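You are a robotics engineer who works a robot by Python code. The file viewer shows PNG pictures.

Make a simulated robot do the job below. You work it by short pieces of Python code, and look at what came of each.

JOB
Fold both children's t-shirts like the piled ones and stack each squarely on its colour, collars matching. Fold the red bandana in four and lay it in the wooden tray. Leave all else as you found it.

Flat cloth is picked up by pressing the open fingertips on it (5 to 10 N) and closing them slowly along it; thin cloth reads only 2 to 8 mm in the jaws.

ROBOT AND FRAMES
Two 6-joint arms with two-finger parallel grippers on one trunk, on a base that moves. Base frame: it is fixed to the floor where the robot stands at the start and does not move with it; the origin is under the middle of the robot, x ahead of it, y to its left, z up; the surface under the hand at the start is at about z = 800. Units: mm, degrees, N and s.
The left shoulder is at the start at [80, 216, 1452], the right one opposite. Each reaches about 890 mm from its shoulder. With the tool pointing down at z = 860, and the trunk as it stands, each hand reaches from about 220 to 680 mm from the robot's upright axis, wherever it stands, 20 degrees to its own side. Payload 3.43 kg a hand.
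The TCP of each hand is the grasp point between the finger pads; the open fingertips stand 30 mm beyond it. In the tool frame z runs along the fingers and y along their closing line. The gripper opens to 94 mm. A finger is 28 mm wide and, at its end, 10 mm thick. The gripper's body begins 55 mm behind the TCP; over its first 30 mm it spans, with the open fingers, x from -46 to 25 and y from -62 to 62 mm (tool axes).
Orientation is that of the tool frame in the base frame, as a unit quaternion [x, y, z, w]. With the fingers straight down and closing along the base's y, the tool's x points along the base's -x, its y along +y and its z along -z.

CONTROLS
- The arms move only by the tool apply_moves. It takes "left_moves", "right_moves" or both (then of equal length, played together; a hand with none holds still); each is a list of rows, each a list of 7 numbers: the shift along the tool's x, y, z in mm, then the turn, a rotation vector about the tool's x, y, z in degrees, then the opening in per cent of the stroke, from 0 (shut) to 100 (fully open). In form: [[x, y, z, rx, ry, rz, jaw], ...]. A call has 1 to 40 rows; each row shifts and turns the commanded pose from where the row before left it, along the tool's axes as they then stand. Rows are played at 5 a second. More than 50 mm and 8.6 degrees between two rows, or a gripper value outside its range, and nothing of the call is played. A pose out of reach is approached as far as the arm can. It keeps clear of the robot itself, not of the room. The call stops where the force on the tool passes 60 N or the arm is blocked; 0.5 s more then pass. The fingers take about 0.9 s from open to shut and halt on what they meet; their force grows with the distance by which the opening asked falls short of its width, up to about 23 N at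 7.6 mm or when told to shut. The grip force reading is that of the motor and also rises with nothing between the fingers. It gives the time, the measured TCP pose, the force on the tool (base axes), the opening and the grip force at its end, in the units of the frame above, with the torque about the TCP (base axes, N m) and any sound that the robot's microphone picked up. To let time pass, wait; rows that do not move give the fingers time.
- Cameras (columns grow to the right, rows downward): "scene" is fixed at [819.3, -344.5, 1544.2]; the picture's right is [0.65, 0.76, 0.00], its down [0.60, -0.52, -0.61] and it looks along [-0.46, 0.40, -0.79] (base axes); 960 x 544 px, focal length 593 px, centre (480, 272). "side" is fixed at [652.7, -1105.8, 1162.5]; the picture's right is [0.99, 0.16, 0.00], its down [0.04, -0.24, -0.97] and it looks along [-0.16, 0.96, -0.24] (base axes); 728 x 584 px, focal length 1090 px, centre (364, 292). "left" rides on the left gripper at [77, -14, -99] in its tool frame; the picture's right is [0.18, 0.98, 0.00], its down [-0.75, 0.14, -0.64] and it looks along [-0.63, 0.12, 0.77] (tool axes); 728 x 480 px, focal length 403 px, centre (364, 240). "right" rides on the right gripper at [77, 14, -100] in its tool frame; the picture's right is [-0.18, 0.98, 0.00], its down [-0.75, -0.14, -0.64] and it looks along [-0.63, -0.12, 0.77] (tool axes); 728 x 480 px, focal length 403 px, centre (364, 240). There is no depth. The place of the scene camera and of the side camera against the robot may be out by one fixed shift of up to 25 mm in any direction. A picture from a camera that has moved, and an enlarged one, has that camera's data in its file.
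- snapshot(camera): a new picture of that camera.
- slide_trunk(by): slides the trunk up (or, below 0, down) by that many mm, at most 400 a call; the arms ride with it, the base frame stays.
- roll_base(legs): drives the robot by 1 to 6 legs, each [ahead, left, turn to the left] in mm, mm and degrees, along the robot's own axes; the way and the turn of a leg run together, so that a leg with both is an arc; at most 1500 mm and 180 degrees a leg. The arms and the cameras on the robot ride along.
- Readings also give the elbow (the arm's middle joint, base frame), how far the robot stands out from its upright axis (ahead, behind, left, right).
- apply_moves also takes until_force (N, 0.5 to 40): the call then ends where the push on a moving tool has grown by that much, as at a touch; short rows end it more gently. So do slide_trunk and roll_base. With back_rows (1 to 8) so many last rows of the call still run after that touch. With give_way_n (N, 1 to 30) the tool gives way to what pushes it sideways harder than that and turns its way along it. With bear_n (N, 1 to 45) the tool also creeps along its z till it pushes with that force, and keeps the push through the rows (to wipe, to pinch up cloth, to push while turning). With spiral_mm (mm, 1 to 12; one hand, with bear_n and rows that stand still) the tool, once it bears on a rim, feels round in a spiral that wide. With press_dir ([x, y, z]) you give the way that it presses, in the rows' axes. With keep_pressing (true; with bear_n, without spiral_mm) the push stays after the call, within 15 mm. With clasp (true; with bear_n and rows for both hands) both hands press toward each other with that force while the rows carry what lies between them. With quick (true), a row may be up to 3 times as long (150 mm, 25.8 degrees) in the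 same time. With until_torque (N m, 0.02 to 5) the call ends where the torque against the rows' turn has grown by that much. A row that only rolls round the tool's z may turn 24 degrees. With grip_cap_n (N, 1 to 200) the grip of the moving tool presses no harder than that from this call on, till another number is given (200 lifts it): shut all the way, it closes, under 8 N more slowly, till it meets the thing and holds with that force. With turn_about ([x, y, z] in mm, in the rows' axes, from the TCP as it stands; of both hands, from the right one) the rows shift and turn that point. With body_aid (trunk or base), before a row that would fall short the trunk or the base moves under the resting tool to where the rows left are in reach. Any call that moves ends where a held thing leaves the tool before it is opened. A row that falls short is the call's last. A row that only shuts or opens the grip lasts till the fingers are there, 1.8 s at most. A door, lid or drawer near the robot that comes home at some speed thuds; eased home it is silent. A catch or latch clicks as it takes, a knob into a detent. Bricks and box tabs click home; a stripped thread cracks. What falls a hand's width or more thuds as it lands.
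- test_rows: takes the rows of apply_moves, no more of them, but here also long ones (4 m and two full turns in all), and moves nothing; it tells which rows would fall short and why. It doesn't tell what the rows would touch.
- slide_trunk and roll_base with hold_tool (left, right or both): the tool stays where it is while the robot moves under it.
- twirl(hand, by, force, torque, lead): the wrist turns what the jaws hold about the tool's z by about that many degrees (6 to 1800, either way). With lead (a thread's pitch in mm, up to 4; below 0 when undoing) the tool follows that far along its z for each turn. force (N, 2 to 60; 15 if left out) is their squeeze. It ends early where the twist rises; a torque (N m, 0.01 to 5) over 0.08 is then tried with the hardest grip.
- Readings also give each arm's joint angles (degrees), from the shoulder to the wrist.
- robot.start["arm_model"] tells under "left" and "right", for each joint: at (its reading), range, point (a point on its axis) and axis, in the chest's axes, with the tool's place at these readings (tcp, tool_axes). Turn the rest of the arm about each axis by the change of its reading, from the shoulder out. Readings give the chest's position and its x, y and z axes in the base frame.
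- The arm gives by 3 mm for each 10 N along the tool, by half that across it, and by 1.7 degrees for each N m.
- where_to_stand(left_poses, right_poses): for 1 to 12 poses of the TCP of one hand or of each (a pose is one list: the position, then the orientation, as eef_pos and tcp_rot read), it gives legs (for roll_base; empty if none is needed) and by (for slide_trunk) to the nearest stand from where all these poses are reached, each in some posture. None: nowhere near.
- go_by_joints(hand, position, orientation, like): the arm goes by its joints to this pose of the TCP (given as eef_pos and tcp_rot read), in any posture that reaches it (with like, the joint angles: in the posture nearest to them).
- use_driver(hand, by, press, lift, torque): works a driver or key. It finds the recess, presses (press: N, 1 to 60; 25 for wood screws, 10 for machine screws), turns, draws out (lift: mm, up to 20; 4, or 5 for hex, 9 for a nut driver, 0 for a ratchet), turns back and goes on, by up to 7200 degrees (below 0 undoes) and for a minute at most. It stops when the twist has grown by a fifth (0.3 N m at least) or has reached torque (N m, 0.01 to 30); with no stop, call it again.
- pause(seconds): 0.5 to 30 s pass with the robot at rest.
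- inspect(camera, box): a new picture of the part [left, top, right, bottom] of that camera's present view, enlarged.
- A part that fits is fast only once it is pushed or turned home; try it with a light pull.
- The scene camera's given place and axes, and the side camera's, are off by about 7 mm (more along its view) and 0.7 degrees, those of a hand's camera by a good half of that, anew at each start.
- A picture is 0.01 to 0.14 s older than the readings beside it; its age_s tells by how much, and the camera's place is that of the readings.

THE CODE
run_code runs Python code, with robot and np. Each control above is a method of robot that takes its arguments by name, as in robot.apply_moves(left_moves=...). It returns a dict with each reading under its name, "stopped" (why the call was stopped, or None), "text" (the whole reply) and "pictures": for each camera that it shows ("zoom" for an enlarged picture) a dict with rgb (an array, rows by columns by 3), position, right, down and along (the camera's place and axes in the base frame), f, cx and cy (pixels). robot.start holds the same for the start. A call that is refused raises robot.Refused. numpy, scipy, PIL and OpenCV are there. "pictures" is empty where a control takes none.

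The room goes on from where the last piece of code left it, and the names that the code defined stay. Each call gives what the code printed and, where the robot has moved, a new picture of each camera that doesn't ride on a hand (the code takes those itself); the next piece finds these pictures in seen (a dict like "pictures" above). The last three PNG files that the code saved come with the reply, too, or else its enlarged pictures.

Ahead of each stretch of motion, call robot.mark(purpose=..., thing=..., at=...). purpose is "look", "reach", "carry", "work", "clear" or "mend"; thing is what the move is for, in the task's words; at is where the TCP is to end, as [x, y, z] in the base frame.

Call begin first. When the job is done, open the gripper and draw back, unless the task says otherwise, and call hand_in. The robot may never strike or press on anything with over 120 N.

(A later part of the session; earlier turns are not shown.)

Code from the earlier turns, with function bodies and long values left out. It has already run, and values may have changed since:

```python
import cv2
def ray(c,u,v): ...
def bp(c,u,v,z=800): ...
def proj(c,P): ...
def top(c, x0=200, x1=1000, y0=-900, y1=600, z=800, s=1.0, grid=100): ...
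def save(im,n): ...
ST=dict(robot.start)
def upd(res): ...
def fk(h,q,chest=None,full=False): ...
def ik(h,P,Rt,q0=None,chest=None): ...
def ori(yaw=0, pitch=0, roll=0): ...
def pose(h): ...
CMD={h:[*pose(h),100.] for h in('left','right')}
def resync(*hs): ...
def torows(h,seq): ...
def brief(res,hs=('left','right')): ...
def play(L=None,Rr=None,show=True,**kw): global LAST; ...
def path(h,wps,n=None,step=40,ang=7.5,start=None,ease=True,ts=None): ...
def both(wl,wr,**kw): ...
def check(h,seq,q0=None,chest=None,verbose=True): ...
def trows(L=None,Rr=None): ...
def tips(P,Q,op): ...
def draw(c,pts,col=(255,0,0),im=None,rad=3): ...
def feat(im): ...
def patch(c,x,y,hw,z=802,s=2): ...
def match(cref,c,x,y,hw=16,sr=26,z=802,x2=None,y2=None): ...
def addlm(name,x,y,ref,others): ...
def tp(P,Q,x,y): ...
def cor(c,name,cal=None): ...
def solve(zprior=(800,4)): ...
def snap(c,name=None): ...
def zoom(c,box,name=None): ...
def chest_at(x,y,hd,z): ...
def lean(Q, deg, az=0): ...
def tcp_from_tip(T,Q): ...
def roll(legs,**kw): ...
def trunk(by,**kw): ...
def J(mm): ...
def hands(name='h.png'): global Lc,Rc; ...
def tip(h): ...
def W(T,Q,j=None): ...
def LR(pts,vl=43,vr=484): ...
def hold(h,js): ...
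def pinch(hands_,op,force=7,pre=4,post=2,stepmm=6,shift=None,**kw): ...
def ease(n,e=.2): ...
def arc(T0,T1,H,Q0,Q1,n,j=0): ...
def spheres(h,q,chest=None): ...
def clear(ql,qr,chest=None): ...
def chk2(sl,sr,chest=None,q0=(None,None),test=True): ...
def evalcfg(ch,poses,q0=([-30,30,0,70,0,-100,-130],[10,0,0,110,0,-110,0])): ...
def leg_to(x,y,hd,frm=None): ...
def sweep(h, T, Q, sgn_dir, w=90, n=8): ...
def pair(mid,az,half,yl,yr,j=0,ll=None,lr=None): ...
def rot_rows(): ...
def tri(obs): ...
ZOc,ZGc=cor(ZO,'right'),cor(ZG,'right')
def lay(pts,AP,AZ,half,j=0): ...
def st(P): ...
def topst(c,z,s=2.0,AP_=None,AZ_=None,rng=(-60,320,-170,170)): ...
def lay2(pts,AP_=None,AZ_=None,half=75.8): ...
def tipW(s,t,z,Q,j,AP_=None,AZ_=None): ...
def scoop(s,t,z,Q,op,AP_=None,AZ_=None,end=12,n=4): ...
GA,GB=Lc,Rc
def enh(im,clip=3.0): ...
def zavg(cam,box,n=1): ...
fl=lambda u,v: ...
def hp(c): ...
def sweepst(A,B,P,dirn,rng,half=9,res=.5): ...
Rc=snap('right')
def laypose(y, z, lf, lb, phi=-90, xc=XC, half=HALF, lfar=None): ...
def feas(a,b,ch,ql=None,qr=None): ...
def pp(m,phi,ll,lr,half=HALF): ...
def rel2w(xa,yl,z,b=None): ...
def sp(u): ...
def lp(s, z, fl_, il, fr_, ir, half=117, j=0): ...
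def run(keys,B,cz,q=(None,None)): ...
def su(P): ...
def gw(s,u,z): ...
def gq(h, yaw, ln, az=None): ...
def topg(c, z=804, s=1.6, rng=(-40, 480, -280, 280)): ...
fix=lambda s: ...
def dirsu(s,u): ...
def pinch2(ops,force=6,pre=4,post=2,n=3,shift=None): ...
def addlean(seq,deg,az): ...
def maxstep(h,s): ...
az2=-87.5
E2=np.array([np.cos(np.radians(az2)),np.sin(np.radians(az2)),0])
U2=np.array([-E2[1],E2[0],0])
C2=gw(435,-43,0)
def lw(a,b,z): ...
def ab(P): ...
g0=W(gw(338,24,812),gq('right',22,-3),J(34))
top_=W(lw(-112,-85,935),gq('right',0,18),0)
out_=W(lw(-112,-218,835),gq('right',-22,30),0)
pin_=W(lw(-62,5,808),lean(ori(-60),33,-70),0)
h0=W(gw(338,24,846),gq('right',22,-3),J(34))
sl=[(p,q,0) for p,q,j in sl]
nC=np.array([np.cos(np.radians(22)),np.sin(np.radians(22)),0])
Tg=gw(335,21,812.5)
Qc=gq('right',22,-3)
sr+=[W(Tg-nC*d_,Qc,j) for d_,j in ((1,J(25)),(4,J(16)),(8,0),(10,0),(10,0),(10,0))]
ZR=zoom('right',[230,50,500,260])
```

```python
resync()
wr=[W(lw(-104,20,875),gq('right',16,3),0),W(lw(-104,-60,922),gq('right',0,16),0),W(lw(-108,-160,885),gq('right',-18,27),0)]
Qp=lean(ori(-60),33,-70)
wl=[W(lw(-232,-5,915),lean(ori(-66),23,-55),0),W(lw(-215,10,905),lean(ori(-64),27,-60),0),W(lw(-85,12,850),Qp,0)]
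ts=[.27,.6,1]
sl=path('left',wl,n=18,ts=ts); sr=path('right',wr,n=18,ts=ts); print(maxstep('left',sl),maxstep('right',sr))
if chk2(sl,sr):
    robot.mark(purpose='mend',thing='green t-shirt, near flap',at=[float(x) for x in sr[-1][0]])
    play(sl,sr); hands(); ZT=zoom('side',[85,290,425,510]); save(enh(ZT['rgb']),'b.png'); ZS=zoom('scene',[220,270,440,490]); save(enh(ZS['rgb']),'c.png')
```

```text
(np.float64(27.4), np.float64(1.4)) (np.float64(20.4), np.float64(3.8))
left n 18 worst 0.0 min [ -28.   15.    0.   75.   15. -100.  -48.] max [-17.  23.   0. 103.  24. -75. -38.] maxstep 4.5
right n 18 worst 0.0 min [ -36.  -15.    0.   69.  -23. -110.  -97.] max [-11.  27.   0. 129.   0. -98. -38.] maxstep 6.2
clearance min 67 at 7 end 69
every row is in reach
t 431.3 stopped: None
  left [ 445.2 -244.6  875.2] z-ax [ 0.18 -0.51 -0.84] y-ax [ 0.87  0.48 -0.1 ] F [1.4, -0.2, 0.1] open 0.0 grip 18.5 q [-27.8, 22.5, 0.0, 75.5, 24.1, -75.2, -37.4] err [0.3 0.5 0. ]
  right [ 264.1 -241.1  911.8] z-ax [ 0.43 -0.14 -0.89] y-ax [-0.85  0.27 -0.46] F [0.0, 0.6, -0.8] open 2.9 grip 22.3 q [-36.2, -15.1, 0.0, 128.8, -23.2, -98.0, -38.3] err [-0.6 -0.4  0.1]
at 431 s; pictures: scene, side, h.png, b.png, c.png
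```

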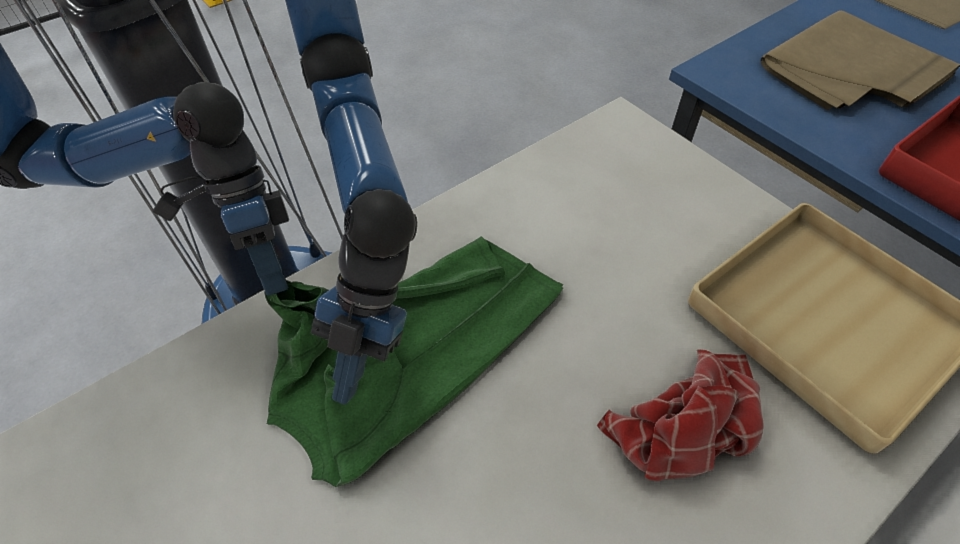

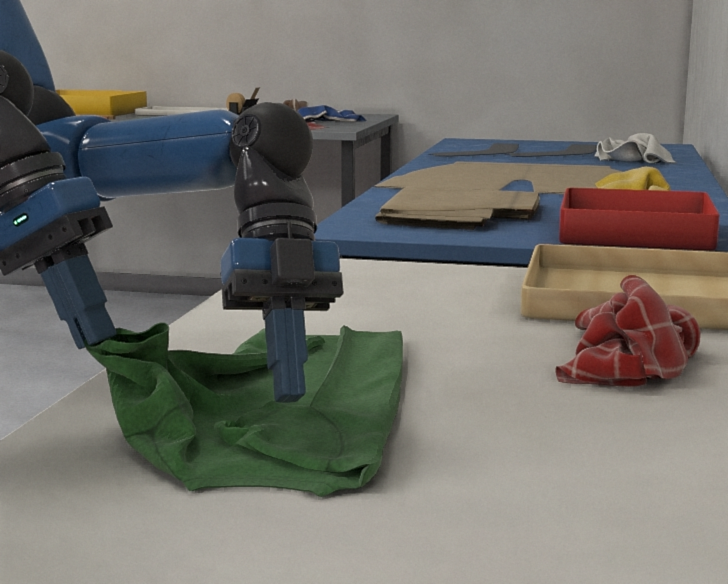

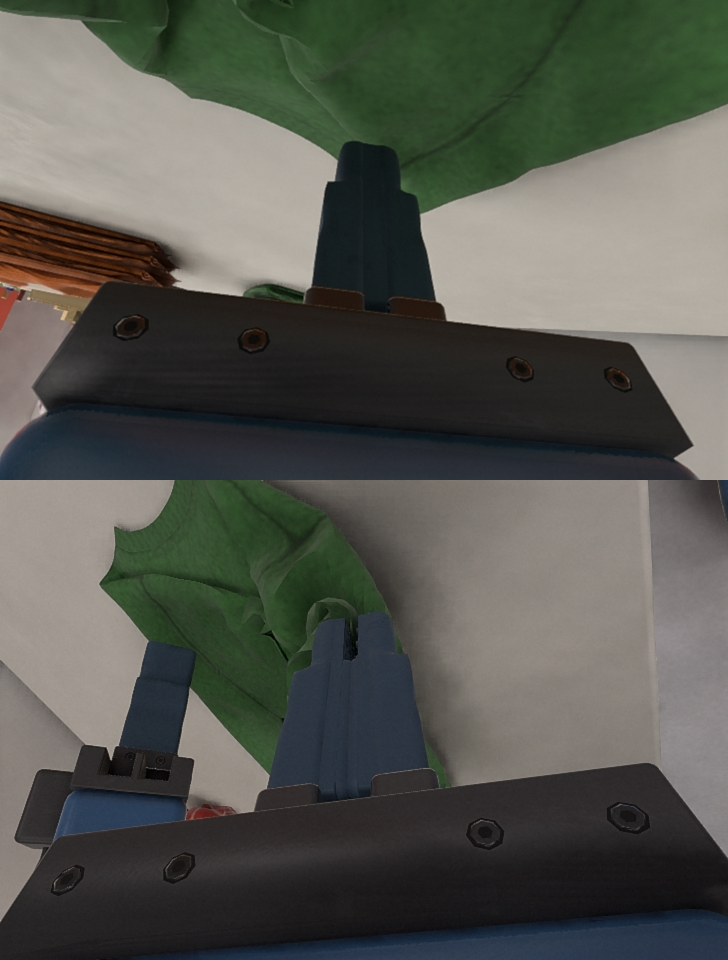

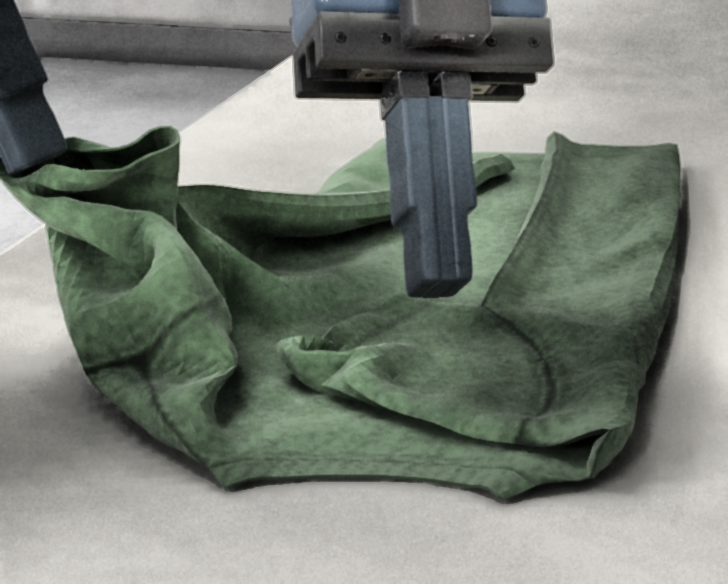

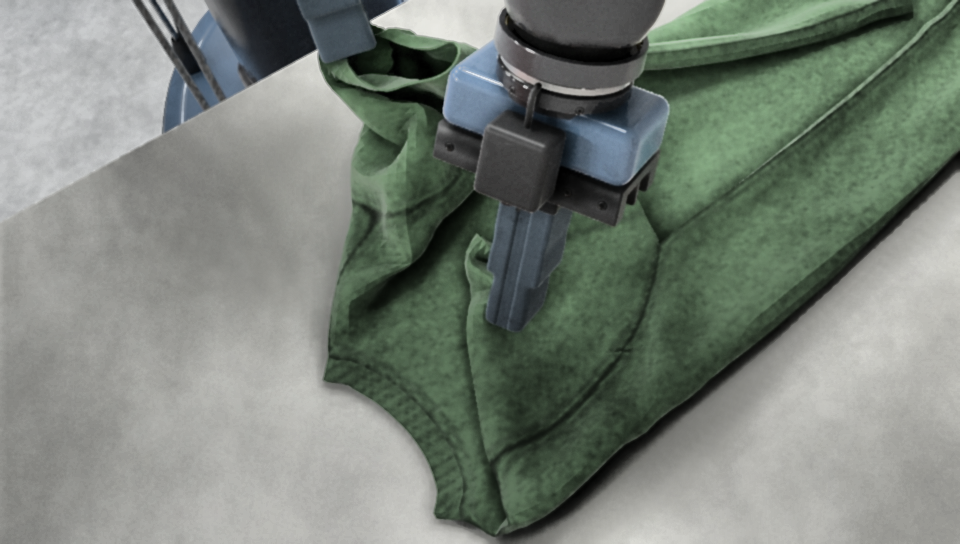

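```python
resync()
sl=path('left',[W(lw(-52,2,822),Qp,0)],n=4)
robot.mark(purpose='mend',thing='green t-shirt, hold the chest down',at=[float(x) for x in W(lw(-52,2,809),Qp,0)[0]])
play(sl,None)
r=play(path('left',[W(lw(-52,2,804),Qp,0)],n=6,ease=False),None,until_force=8)
print(ab(tip('left')))
resync('right')
sr=path('right',[W(lw(-104,-195,858),gq('right',-24,32),0),W(lw(-100,-224,832),gq('right',-26,36),0)],n=9)
if chk2(hold('left',[0]*9),sr):
    robot.mark(purpose='mend',thing='green t-shirt, draw the near sleeve straight',at=[float(x) for x in sr[-1][0]])
    play(None,sr); print(ST['left_wrist_force']); hands(); ZT=zoom('side',[25,330,365,520]); save(enh(ZT['rgb']),'b.png'); ZS=zoom('scene',[190,260,420,490]); save(enh(ZS['rgb']),'c.png')
```

```text
t 432.7 stopped: None
  left [ 436.5 -278.6  847.5] z-ax [ 0.19 -0.51 -0.84] y-ax [ 0.87  0.48 -0.09] F [1.5, 0.3, 1.2] open 0.0 grip 18.1 q [-31.9, 23.9, 0.0, 68.5, 22.8, -68.4, -35.9] err [ 0.2 -0.1  0.3]
t 434.4 stopped: stopped in row 6 (left hand): the force on the tool changed by as much as was asked; the commanded pose now lies on the row's line, as far along as the tool got
  left [ 437.6 -279.1  838.2] z-ax [ 0.19 -0.51 -0.84] y-ax [ 0.88  0.47 -0.09] F [0.9, -0.1, 3.3] open 0.0 grip 18.3 q [-31.9, 24.2, 0.0, 66.3, 23.1, -66.7, -36.8] err [ 1.3 -0.6  9. ]
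[-51.   3. 813.]
left n 9 worst 0.0 min [-32.  24.   0.  66.  23. -67. -37.] max [-32.  24.   0.  66.  23. -67. -37.] maxstep 0.0
right n 9 worst 0.0 min [-56. -24.   0. 122. -36. -98. -37.] max [-37. -16.   0. 129. -24. -94.  -8.] maxstep 4.4
clearance min 42 at 0 end 63
every row is in reach
t 436.6 stopped: None
  right [ 198.4 -247.9  856.1] z-ax [ 0.53 -0.26 -0.81] y-ax [-0.73  0.35 -0.59] F [1.0, 1.2, -0.7] open 2.9 grip 22.9 q [-55.5, -24.3, 0.0, 122.3, -36.0, -93.8, -8.5] err [ 0.2  0.1 -0.2]
[1.3, -0.5, 3.8]
at 437 s; pictures: scene, side, h.png, b.png, c.png
```

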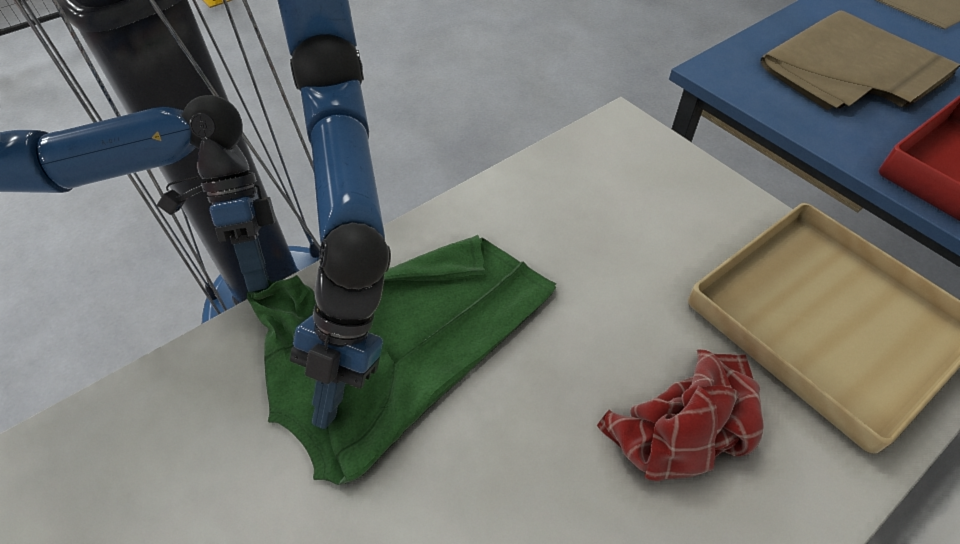

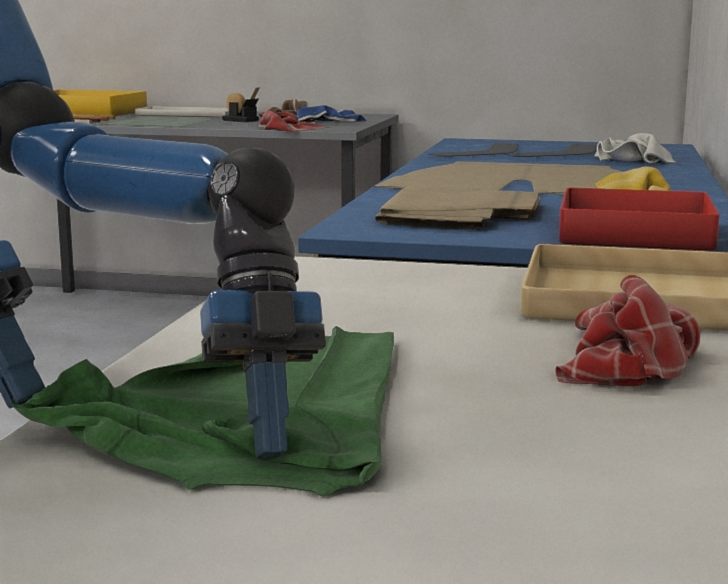

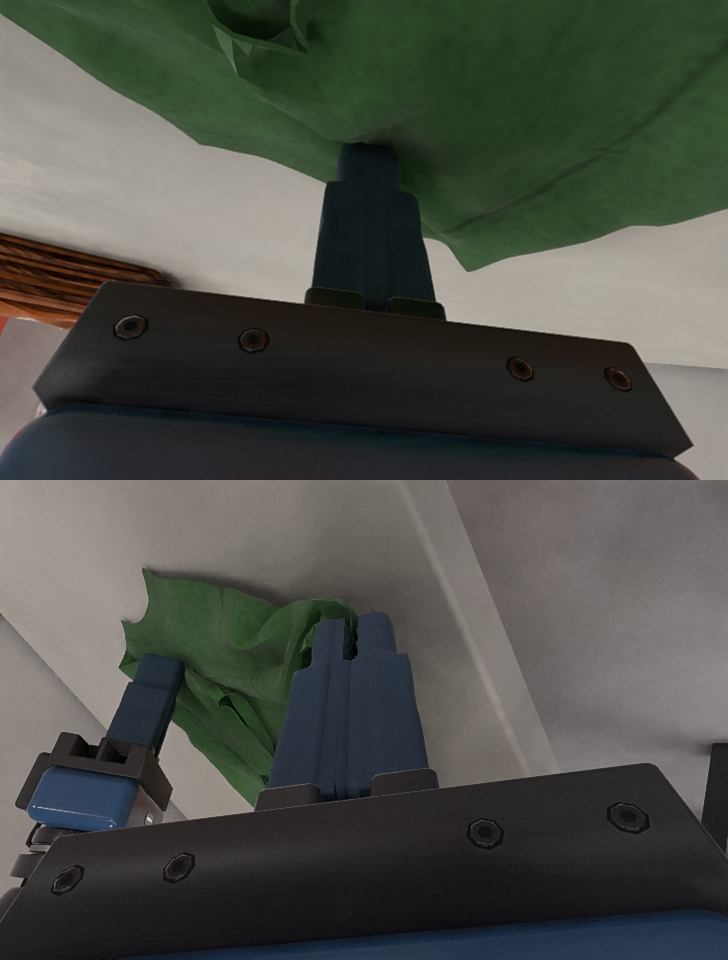

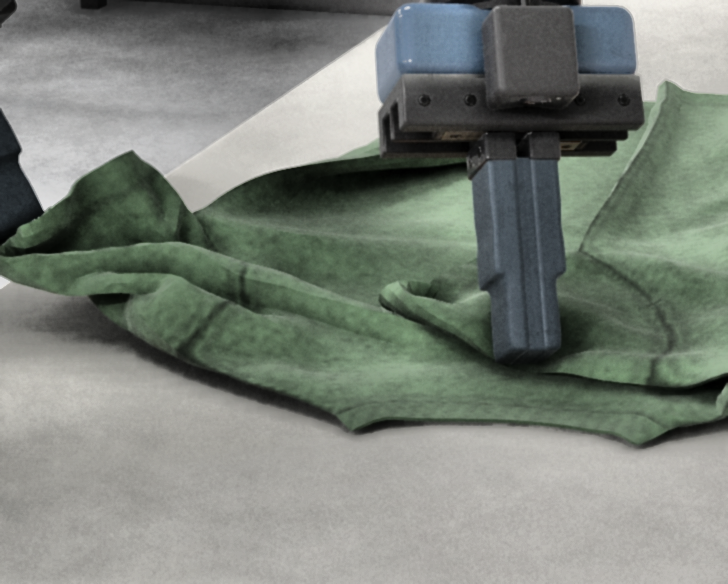

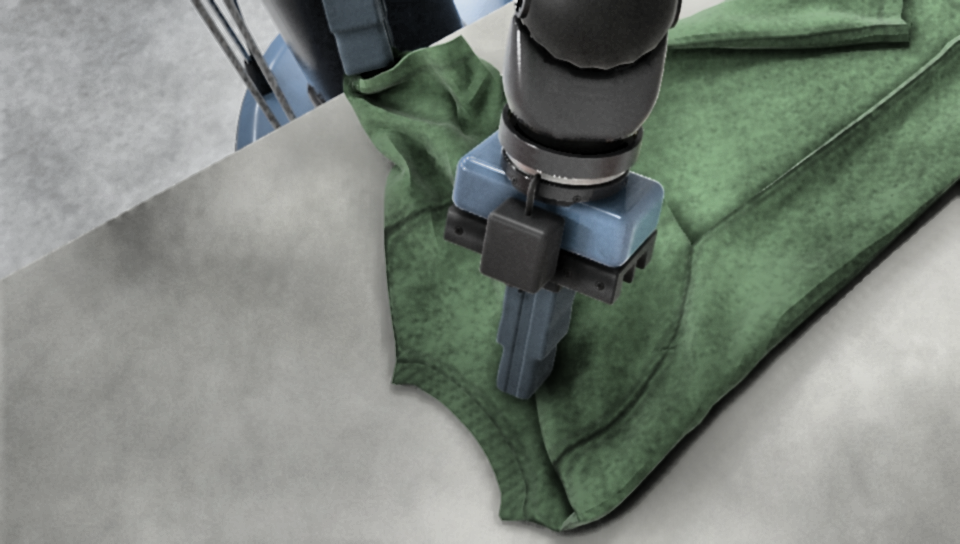

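```python
resync()
TR=lw(-105,-234,828); QR=gq('right',-26,36)
sr0=path('right',[W(TR,QR,0)],n=3); sl0=hold('left',[0]*3)
n=24
sr1=addlean(arc(TR,lw(-104,40,824),98,QR,gq('right',24,-14),n),8,5)
Pl,Ql=CMD['left'][:2]
sl1=path('left',[W(lw(-66,2,842),Qp,0),W(lw(-170,10,900),lean(ori(-64),27,-60),0),W(lw(-310,10,905),lean(ori(-72),14,-40),0)],n=n,ts=[.14,.42,1])
sr1=[sr0[-1]]*2+sr1; sl1=sl1+[sl1[-1]]*2
sl=sl0+sl1; sr=sr0+sr1; print(maxstep('left',sl),maxstep('right',sr))
if chk2(sl,sr):
    robot.mark(purpose='work',thing='green t-shirt, fold the near side in',at=[float(x) for x in sr[-1][0]])
    play(sl,sr); hands(); ZT=zoom('side',[150,320,430,510]); save(enh(ZT['rgb']),'b.png'); Sc=snap('scene'); save(enh(topg(Sc,z=808,s=2.0,rng=(-40,480,-220,160))),'t.png')
```

```text
(np.float64(22.1), np.float64(1.5)) (np.float64(20.9), np.float64(4.5))
left n 29 worst 0.0 min [ -32.   17.    0.   66.    8. -104.  -62.] max [-12.  24.   0.  99.  23. -67. -36.] maxstep 3.7
right n 29 worst 0.0 min [ -59.  -25.    0.   52.  -36. -112.  -98.] max [-12.  37.   0. 133.  -2. -94.  -5.] maxstep 8.8
clearance min 61 at 2 end 128
every row is in reach
t 443.0 stopped: None
  left [433.2 -30.9 932.7] z-ax [ 0.18 -0.16 -0.97] y-ax [0.94 0.32 0.12] F [0.3, -1.0, -0.2] open 0.0 grip 18.5 q [-11.5, 17.1, 0.0, 99.2, 7.9, -104.4, -61.7] err [ 0.1  0.2 -1.4]
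  right [ 484.3 -238.   853.3] z-ax [-0.22 -0.09 -0.97] y-ax [-0.89 -0.39  0.24] F [0.0, 0.0, -1.4] open 2.9 grip 22.0 q [-11.6, 37.0, 0.0, 52.3, -1.7, -103.4, -98.2] err [ 0.1 -0.7  0.2]
at 443 s; pictures: scene, side, h.png, b.png, t.png
```

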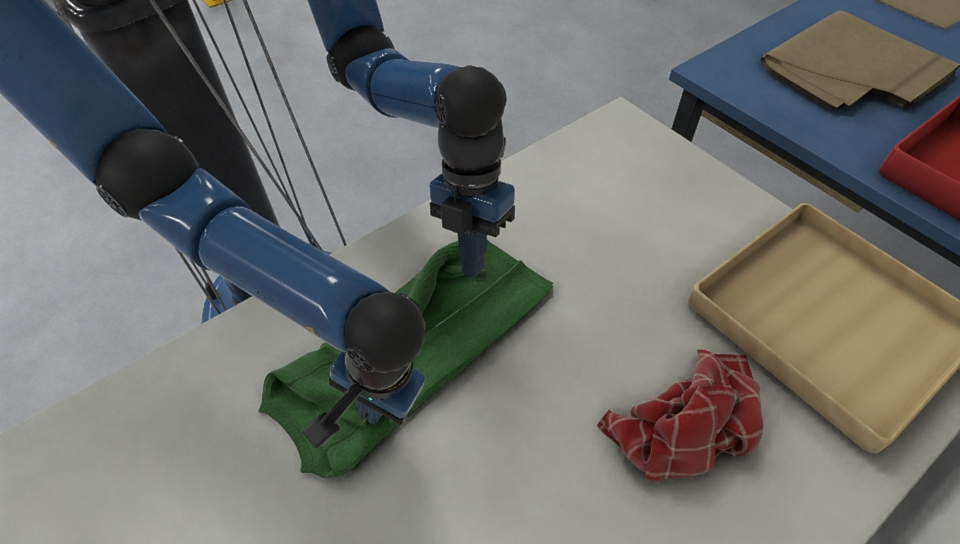

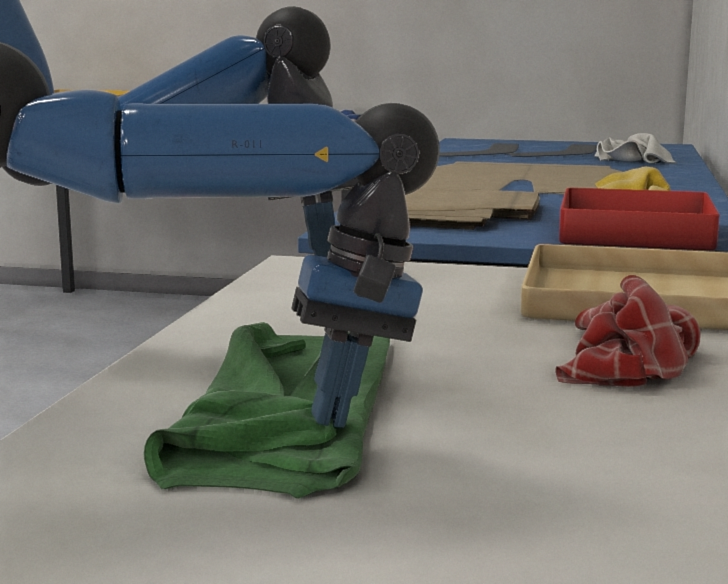

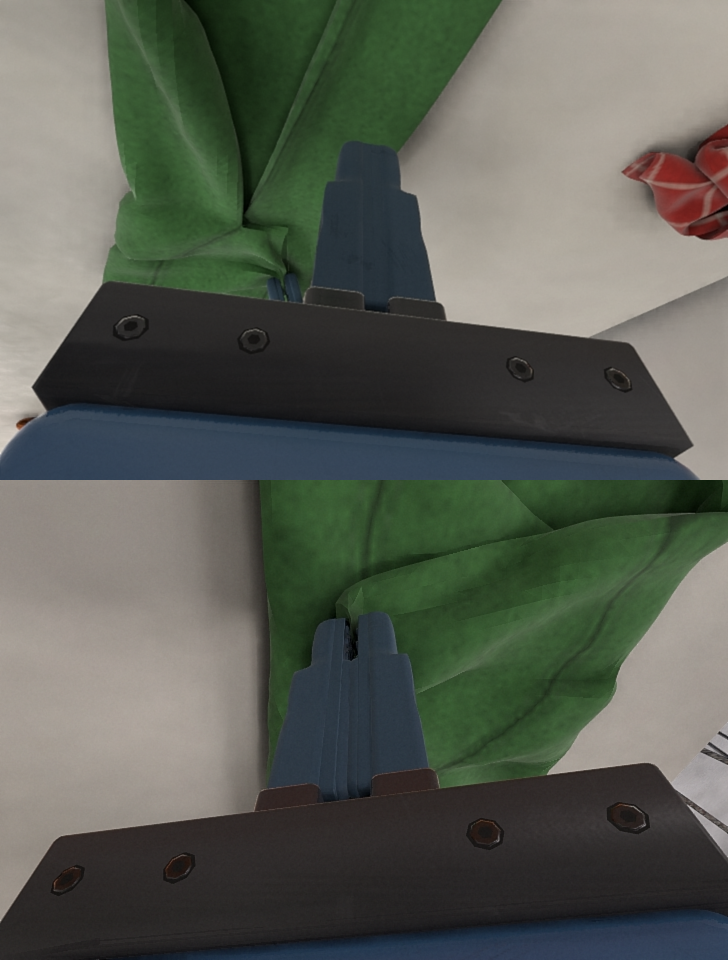

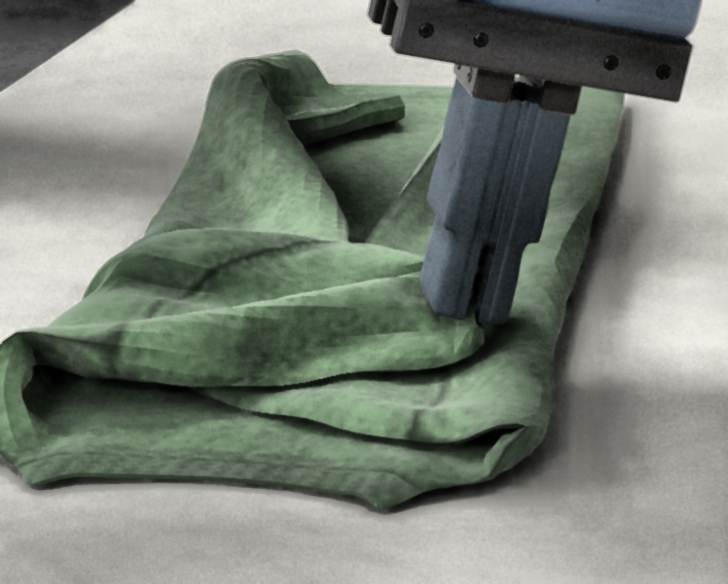

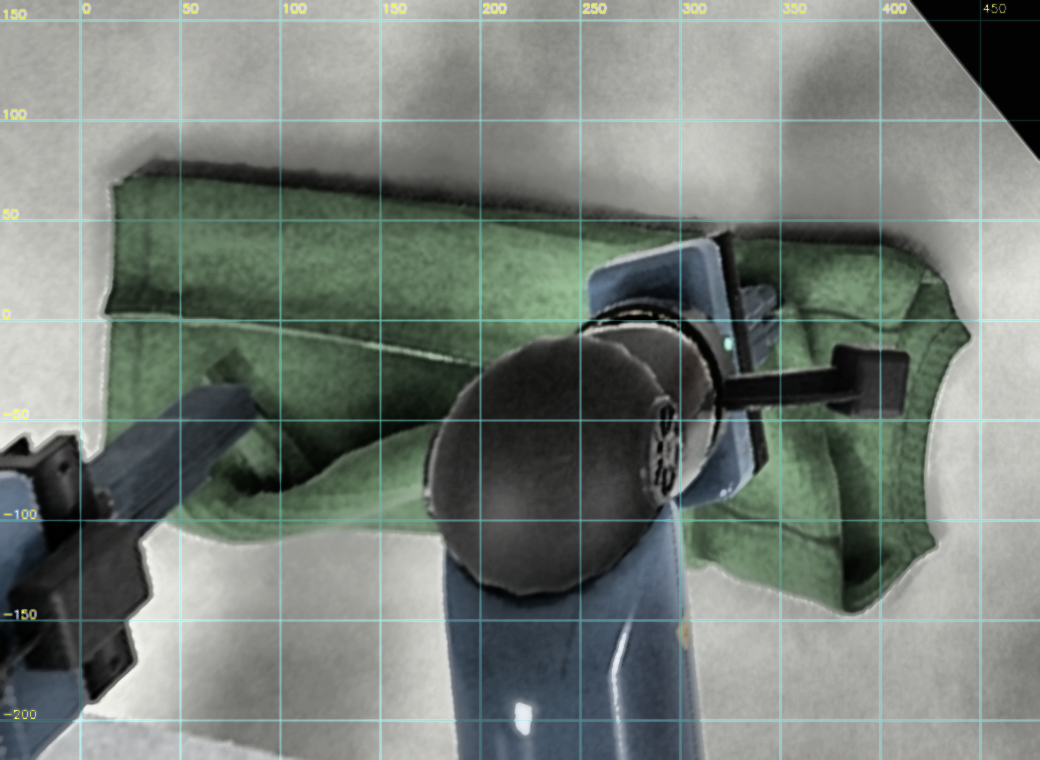

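```python
ZS=zoom('scene',[405,220,545,320]); save(enh(ZS['rgb']),'a.png'); ZT=zoom('side',[205,305,345,405]); save(enh(ZT['rgb']),'b.png')
```

```text
at 443 s; pictures: a.png, b.png
```

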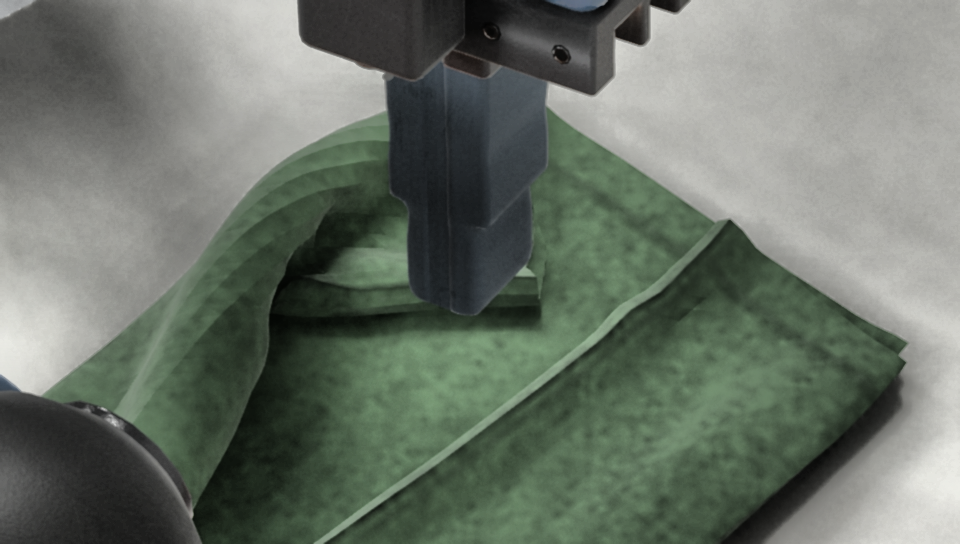

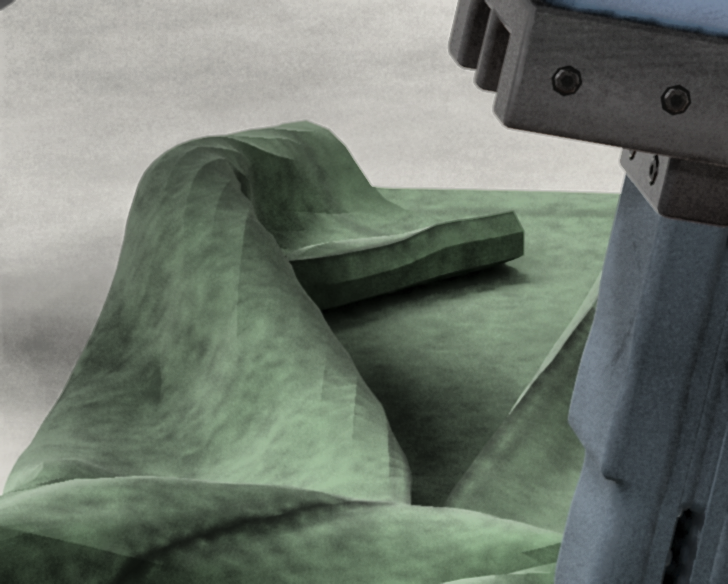

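```python
Xc,r=tri([(ZS,(540,300)),(ZT,(523,245))]); print(su(Xc),r)
Xd,r=tri([(ZS,(300,300)),(ZT,(325,285))]); print(su(Xd),r)
dT=Xd-Xc; dT[2]=0; dT/=np.linalg.norm(dT); azT=np.degrees(np.arctan2(dT[1],dT[0])); print(azT)
nO=np.array([np.cos(np.radians(azT+90)),np.sin(np.radians(azT+90)),0])
Tg=Xc+dT*16-nO*9; Tg[2]=809; Qh=gq('left',azT+90,0)
resync('left')
sl=path('left',[W(Tg+[0,0,60],lean(Qh,6,10),J(28)),W(Tg+[0,0,28],Qh,J(28))],step=25); sl=fix(sl)
if chk2(sl,hold('right',[0]*len(sl))):
    robot.mark(purpose='mend',thing='green t-shirt, near hem corner',at=[float(x) for x in W(Tg,Qh)[0]])
    play(sl,None); Lc=snap('left')
    def pads(c,T,Q,op,dz=0):
        a=enh(c['rgb']).copy()
        for sg in (-1,1):
            pts=[proj(c,np.array(T)+[0,0,dz]+Q.apply([x,sg*y,0])) for x,y in ((-14,op/2),(14,op/2),(14,op/2+10),(-14,op/2+10))]
            cv2.polylines(a,[np.int32(pts)],True,(255,0,0),1)
        return a
    save(cv2.resize(pads(Lc,Tg,Qh,28,3)[0:300,150:600],None,fx=2,fy=2,interpolation=cv2.INTER_CUBIC),'a.png')
```

```text
[ 68. -20. 808.] [0.3 0.3]
[117. -62. 817.] [4.7 4.7]
-120.85717401972438
left n 9 worst 0.0 min [ -11.   10.    0.   94.   -2. -110. -114.] max [ -10.   16.    0.  105.    8. -105.  -65.] maxstep 8.6
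right n 9 worst 0.0 min [ -12.   37.    0.   52.   -2. -103.  -98.] max [ -12.   37.    0.   52.   -2. -103.  -98.] maxstep 0.0
clearance min 134 at 0 end 158
every row is in reach
t 445.2 stopped: None
  left [385.4  10.8 867.4] z-ax [ 0.  0. -1.] y-ax [ 0.86 -0.51  0.  ] F [1.3, -0.3, 1.0] open 28.2 grip 0.0 q [-10.5, 12.9, 0.0, 94.1, -0.1, -107.0, -114.4] err [0.4 0.3 0.4]
at 445 s; pictures: scene, side, a.png
```

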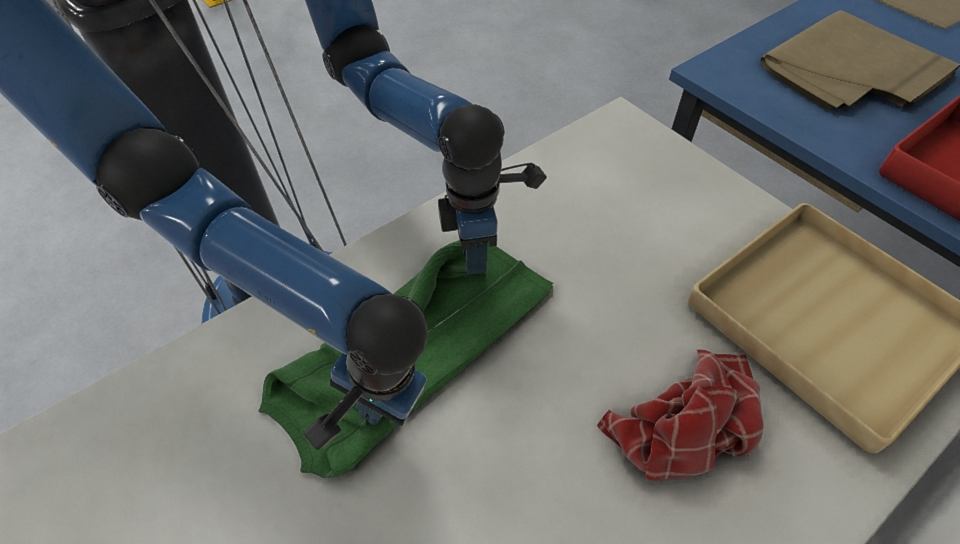

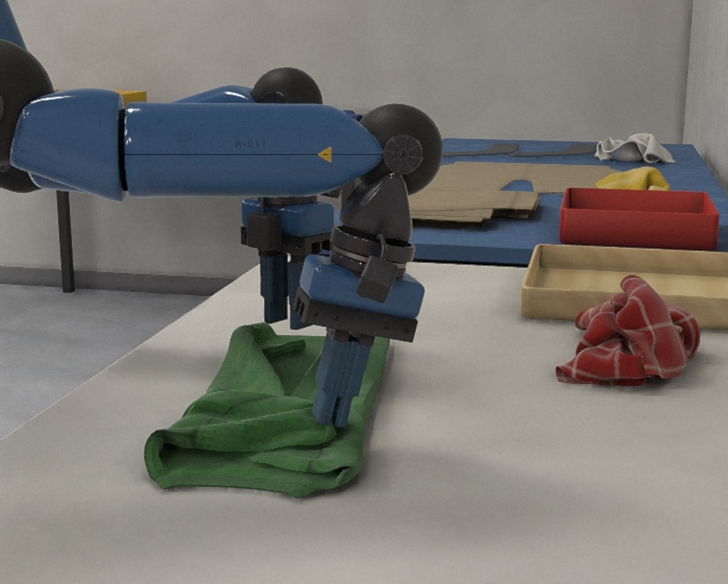

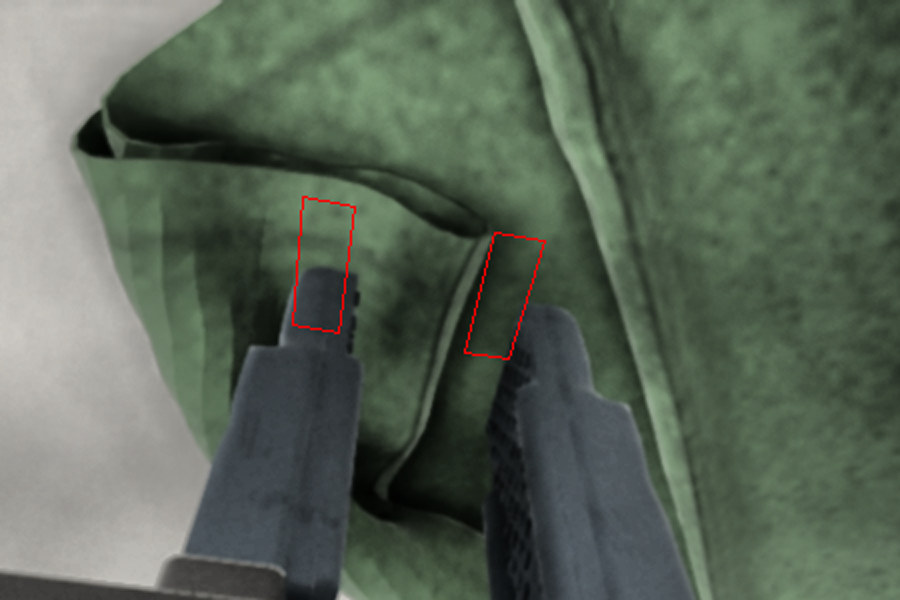

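```python
resync('left'); Tg2=Tg+nO*2; Tg2[2]=808
sl=path('left',[W(Tg2,Qh,J(28))],n=4)+[W(Tg2-nO*d_,Qh,j) for d_,j in ((1,J(21)),(4,J(15)),(8,0),(10,0),(10,0),(10,0))]
play(sl,None)
if ST['left_opening']>1.5:
    wl=[W(gw(55,-62,838),gq('left',-18,2),0),W(gw(32,-104,850),gq('left',2,5),0),W(gw(29,-75,836),gq('left',4,-3),0),W(gw(29,-50,813),gq('left',4,-14),0)]
    sl=path('left',wl,n=15,ts=[.25,.52,.76,1]); print(maxstep('left',sl))
    if chk2(sl,hold('right',[0]*len(sl))):
        robot.mark(purpose='mend',thing='green t-shirt, near hem corner',at=[float(x) for x in sl[-1][0]])
        play(sl,None); hands(); ZT=zoom('side',[150,300,430,510]); save(enh(ZT['rgb']),'b.png'); Sc=snap('scene'); save(enh(topg(Sc,z=808,s=2.0,rng=(-40,480,-220,160))),'t.png')
```

```text
t 447.9 stopped: None
  left [378.5  14.1 837.5] z-ax [-0.  0. -1.] y-ax [ 0.86 -0.52 -0.  ] F [2.2, -0.8, 0.4] open 2.6 grip 23.1 q [-10.1, 11.1, 0.0, 91.1, -0.1, -102.3, -115.1] err [ 0.4 -0.5 -0.5]
(np.float64(18.2), np.float64(5.5))
left n 15 worst 0.0 min [ -10.   -1.    0.   82.   -0. -113. -114.] max [  -4.   18.    0.  113.    1. -103.  -84.] maxstep 6.0
right n 15 worst 0.0 min [ -12.   37.    0.   52.   -2. -103.  -98.] max [ -12.   37.    0.   52.   -2. -103.  -98.] maxstep 0.0
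clearance min 165 at 0 end 191
every row is in reach
t 451.3 stopped: None
  left [372.   52.9 841.6] z-ax [-0.24 -0.02 -0.97] y-ax [ 0.97  0.06 -0.24] F [-0.5, -0.3, 1.5] open 2.6 grip 22.7 q [-4.4, 17.6, 0.0, 81.8, 1.1, -113.1, -85.6] err [-0.  -0.4 -0.5]
at 451 s; pictures: scene, side, h.png, b.png, t.png
```

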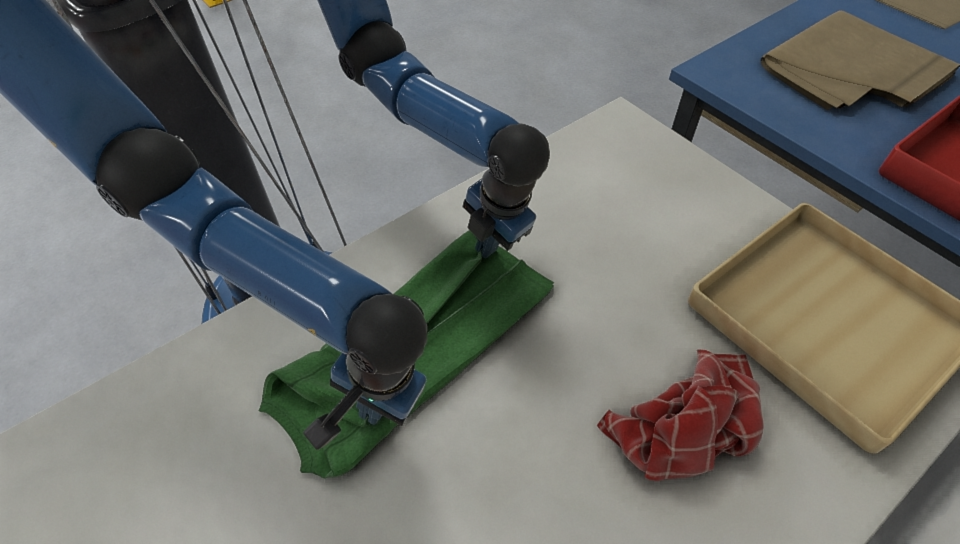

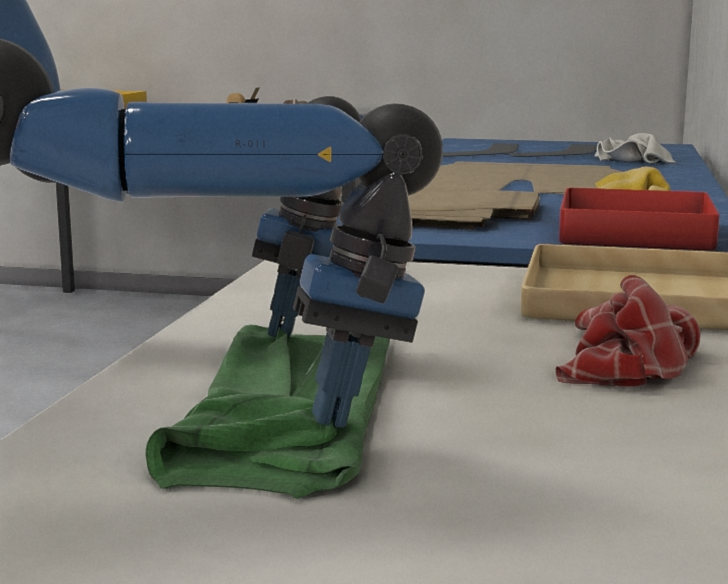

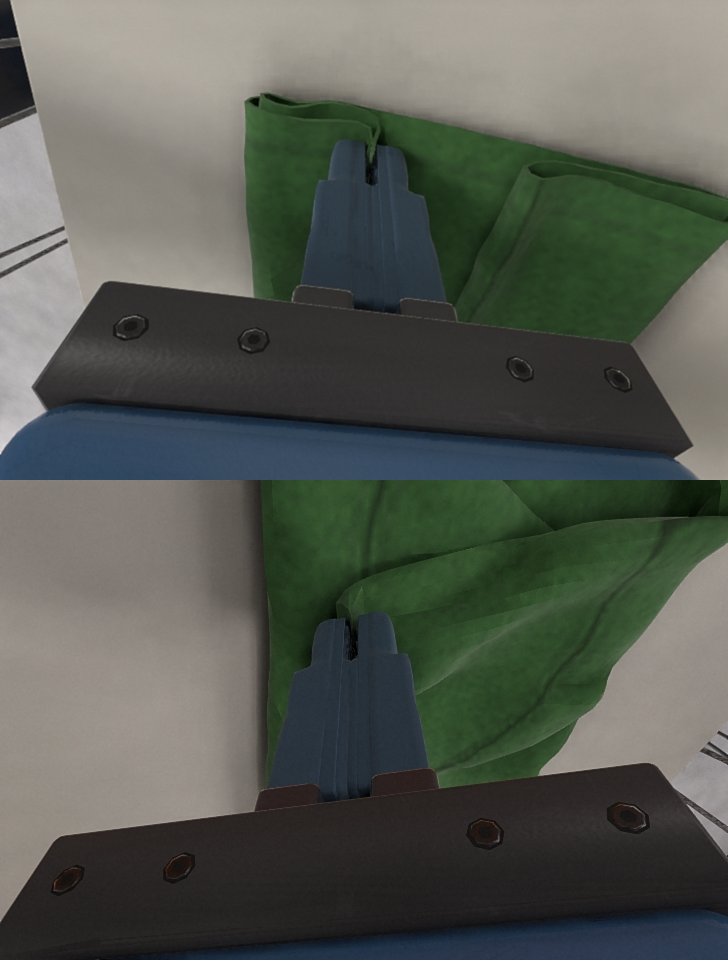

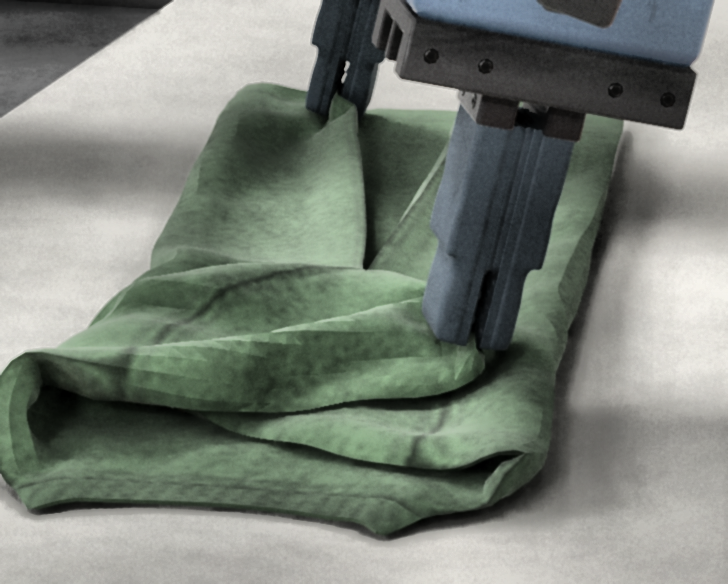

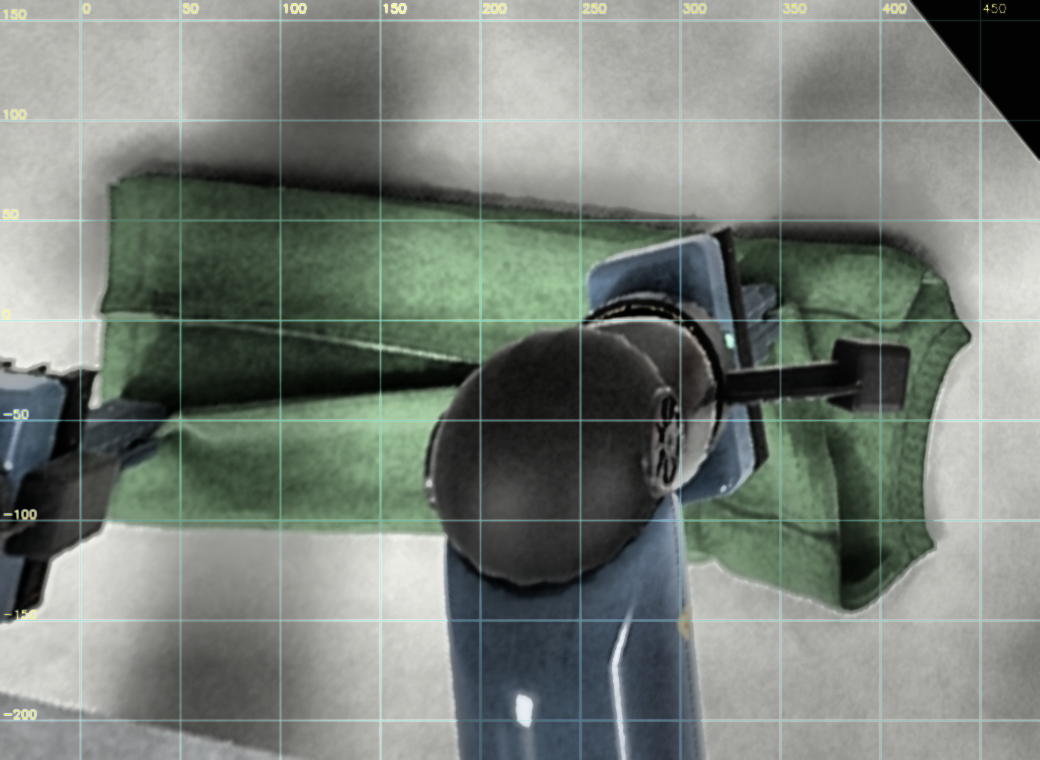

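```python
for k in ('LP','RP','ZGc','GA','GB'):
    c=globals().get(k); print(k,None if c is None else (np.round(c['position']),np.round(c['along'],2),c['f']))
save(np.hstack([top(ZGc,560,920,-1040,-700,z=858,s=2,grid=50),top(GA,560,920,-1040,-700,z=858,s=2,grid=50)]),'a.png')
az3=-86.; E3=np.array([np.cos(np.radians(az3)),np.sin(np.radians(az3)),0]); U3=np.array([-E3[1],E3[0],0]); H3=gw(13,-15,0); print(H3)
def hp2(s,z,ln,j=0,half=65,lx=0,b0=0):
    # left hand near, right hand far; ln>0: fingers lean toward the hem side (+y)
    m=H3+E3*s+U3*b0+[0,0,z]
    f=lambda yaw:lean(lean(ori(yaw),lx,az3+90),ln,az3+180)
    return W(m-U3*half,f(az3+90),j),W(m+U3*half,f(az3+270),j)
for B in [(10,-260,32),(10,-260,42),(10,-300,42),(30,-230,35)]:
  for cz in (1360,):
    ch=chest_at(*B,cz); s=''
    for k in [(15,806,-6),(110,915,8,0,65,5),(215,806,-15)]:
        a,b=hp2(*k); e1,e2,c,ql,qr=feas(a,b,ch,np.array([0,0,0,100,0,-100,20.]),np.array([0,20,0,70,0,-90,-130.])); s+=f' | {e1:3.0f} {e2:3.0f} c{c:3.0f} q7 {qr[6]:.0f}'
    print(B,cz,s)
```

```text
LP (array([ 190., -769., 1163.]), array([ 0.51, -0.48, -0.72]), 402.9)
RP (array([  296., -1048.,  1157.]), array([ 0.04,  0.7 , -0.71]), 402.9)
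ZGc (array([ 545., -527., 1254.]), array([ 0.14, -0.8 , -0.59]), 1172.1)
GA (array([ 254., -715., 1108.]), array([ 0.49, -0.48, -0.72]), 402.9)
GB (array([  435., -1005.,  1104.]), array([-0.  ,  0.69, -0.73]), 402.9)
[396.48531001  74.59277655   0.        ]
(10, -260, 32) 1360  |   0   0 c 13 q7 -123 |  13   0 c 13 q7 -131 |   0   0 c -4 q7 -138
(10, -260, 42) 1360  |   0   0 c 13 q7 -123 |   8   0 c  9 q7 -131 |   0   0 c -5 q7 -139
(10, -300, 42) 1360  |   0   0 c 16 q7 -121 |   5   0 c 12 q7 -128 |   0   0 c  0 q7 -135
(30, -230, 35) 1360  |   0   0 c 13 q7 -123 |  16   0 c 15 q7 -131 |   0   0 c -5 q7 -139
at 451 s; pictures: a.png
```

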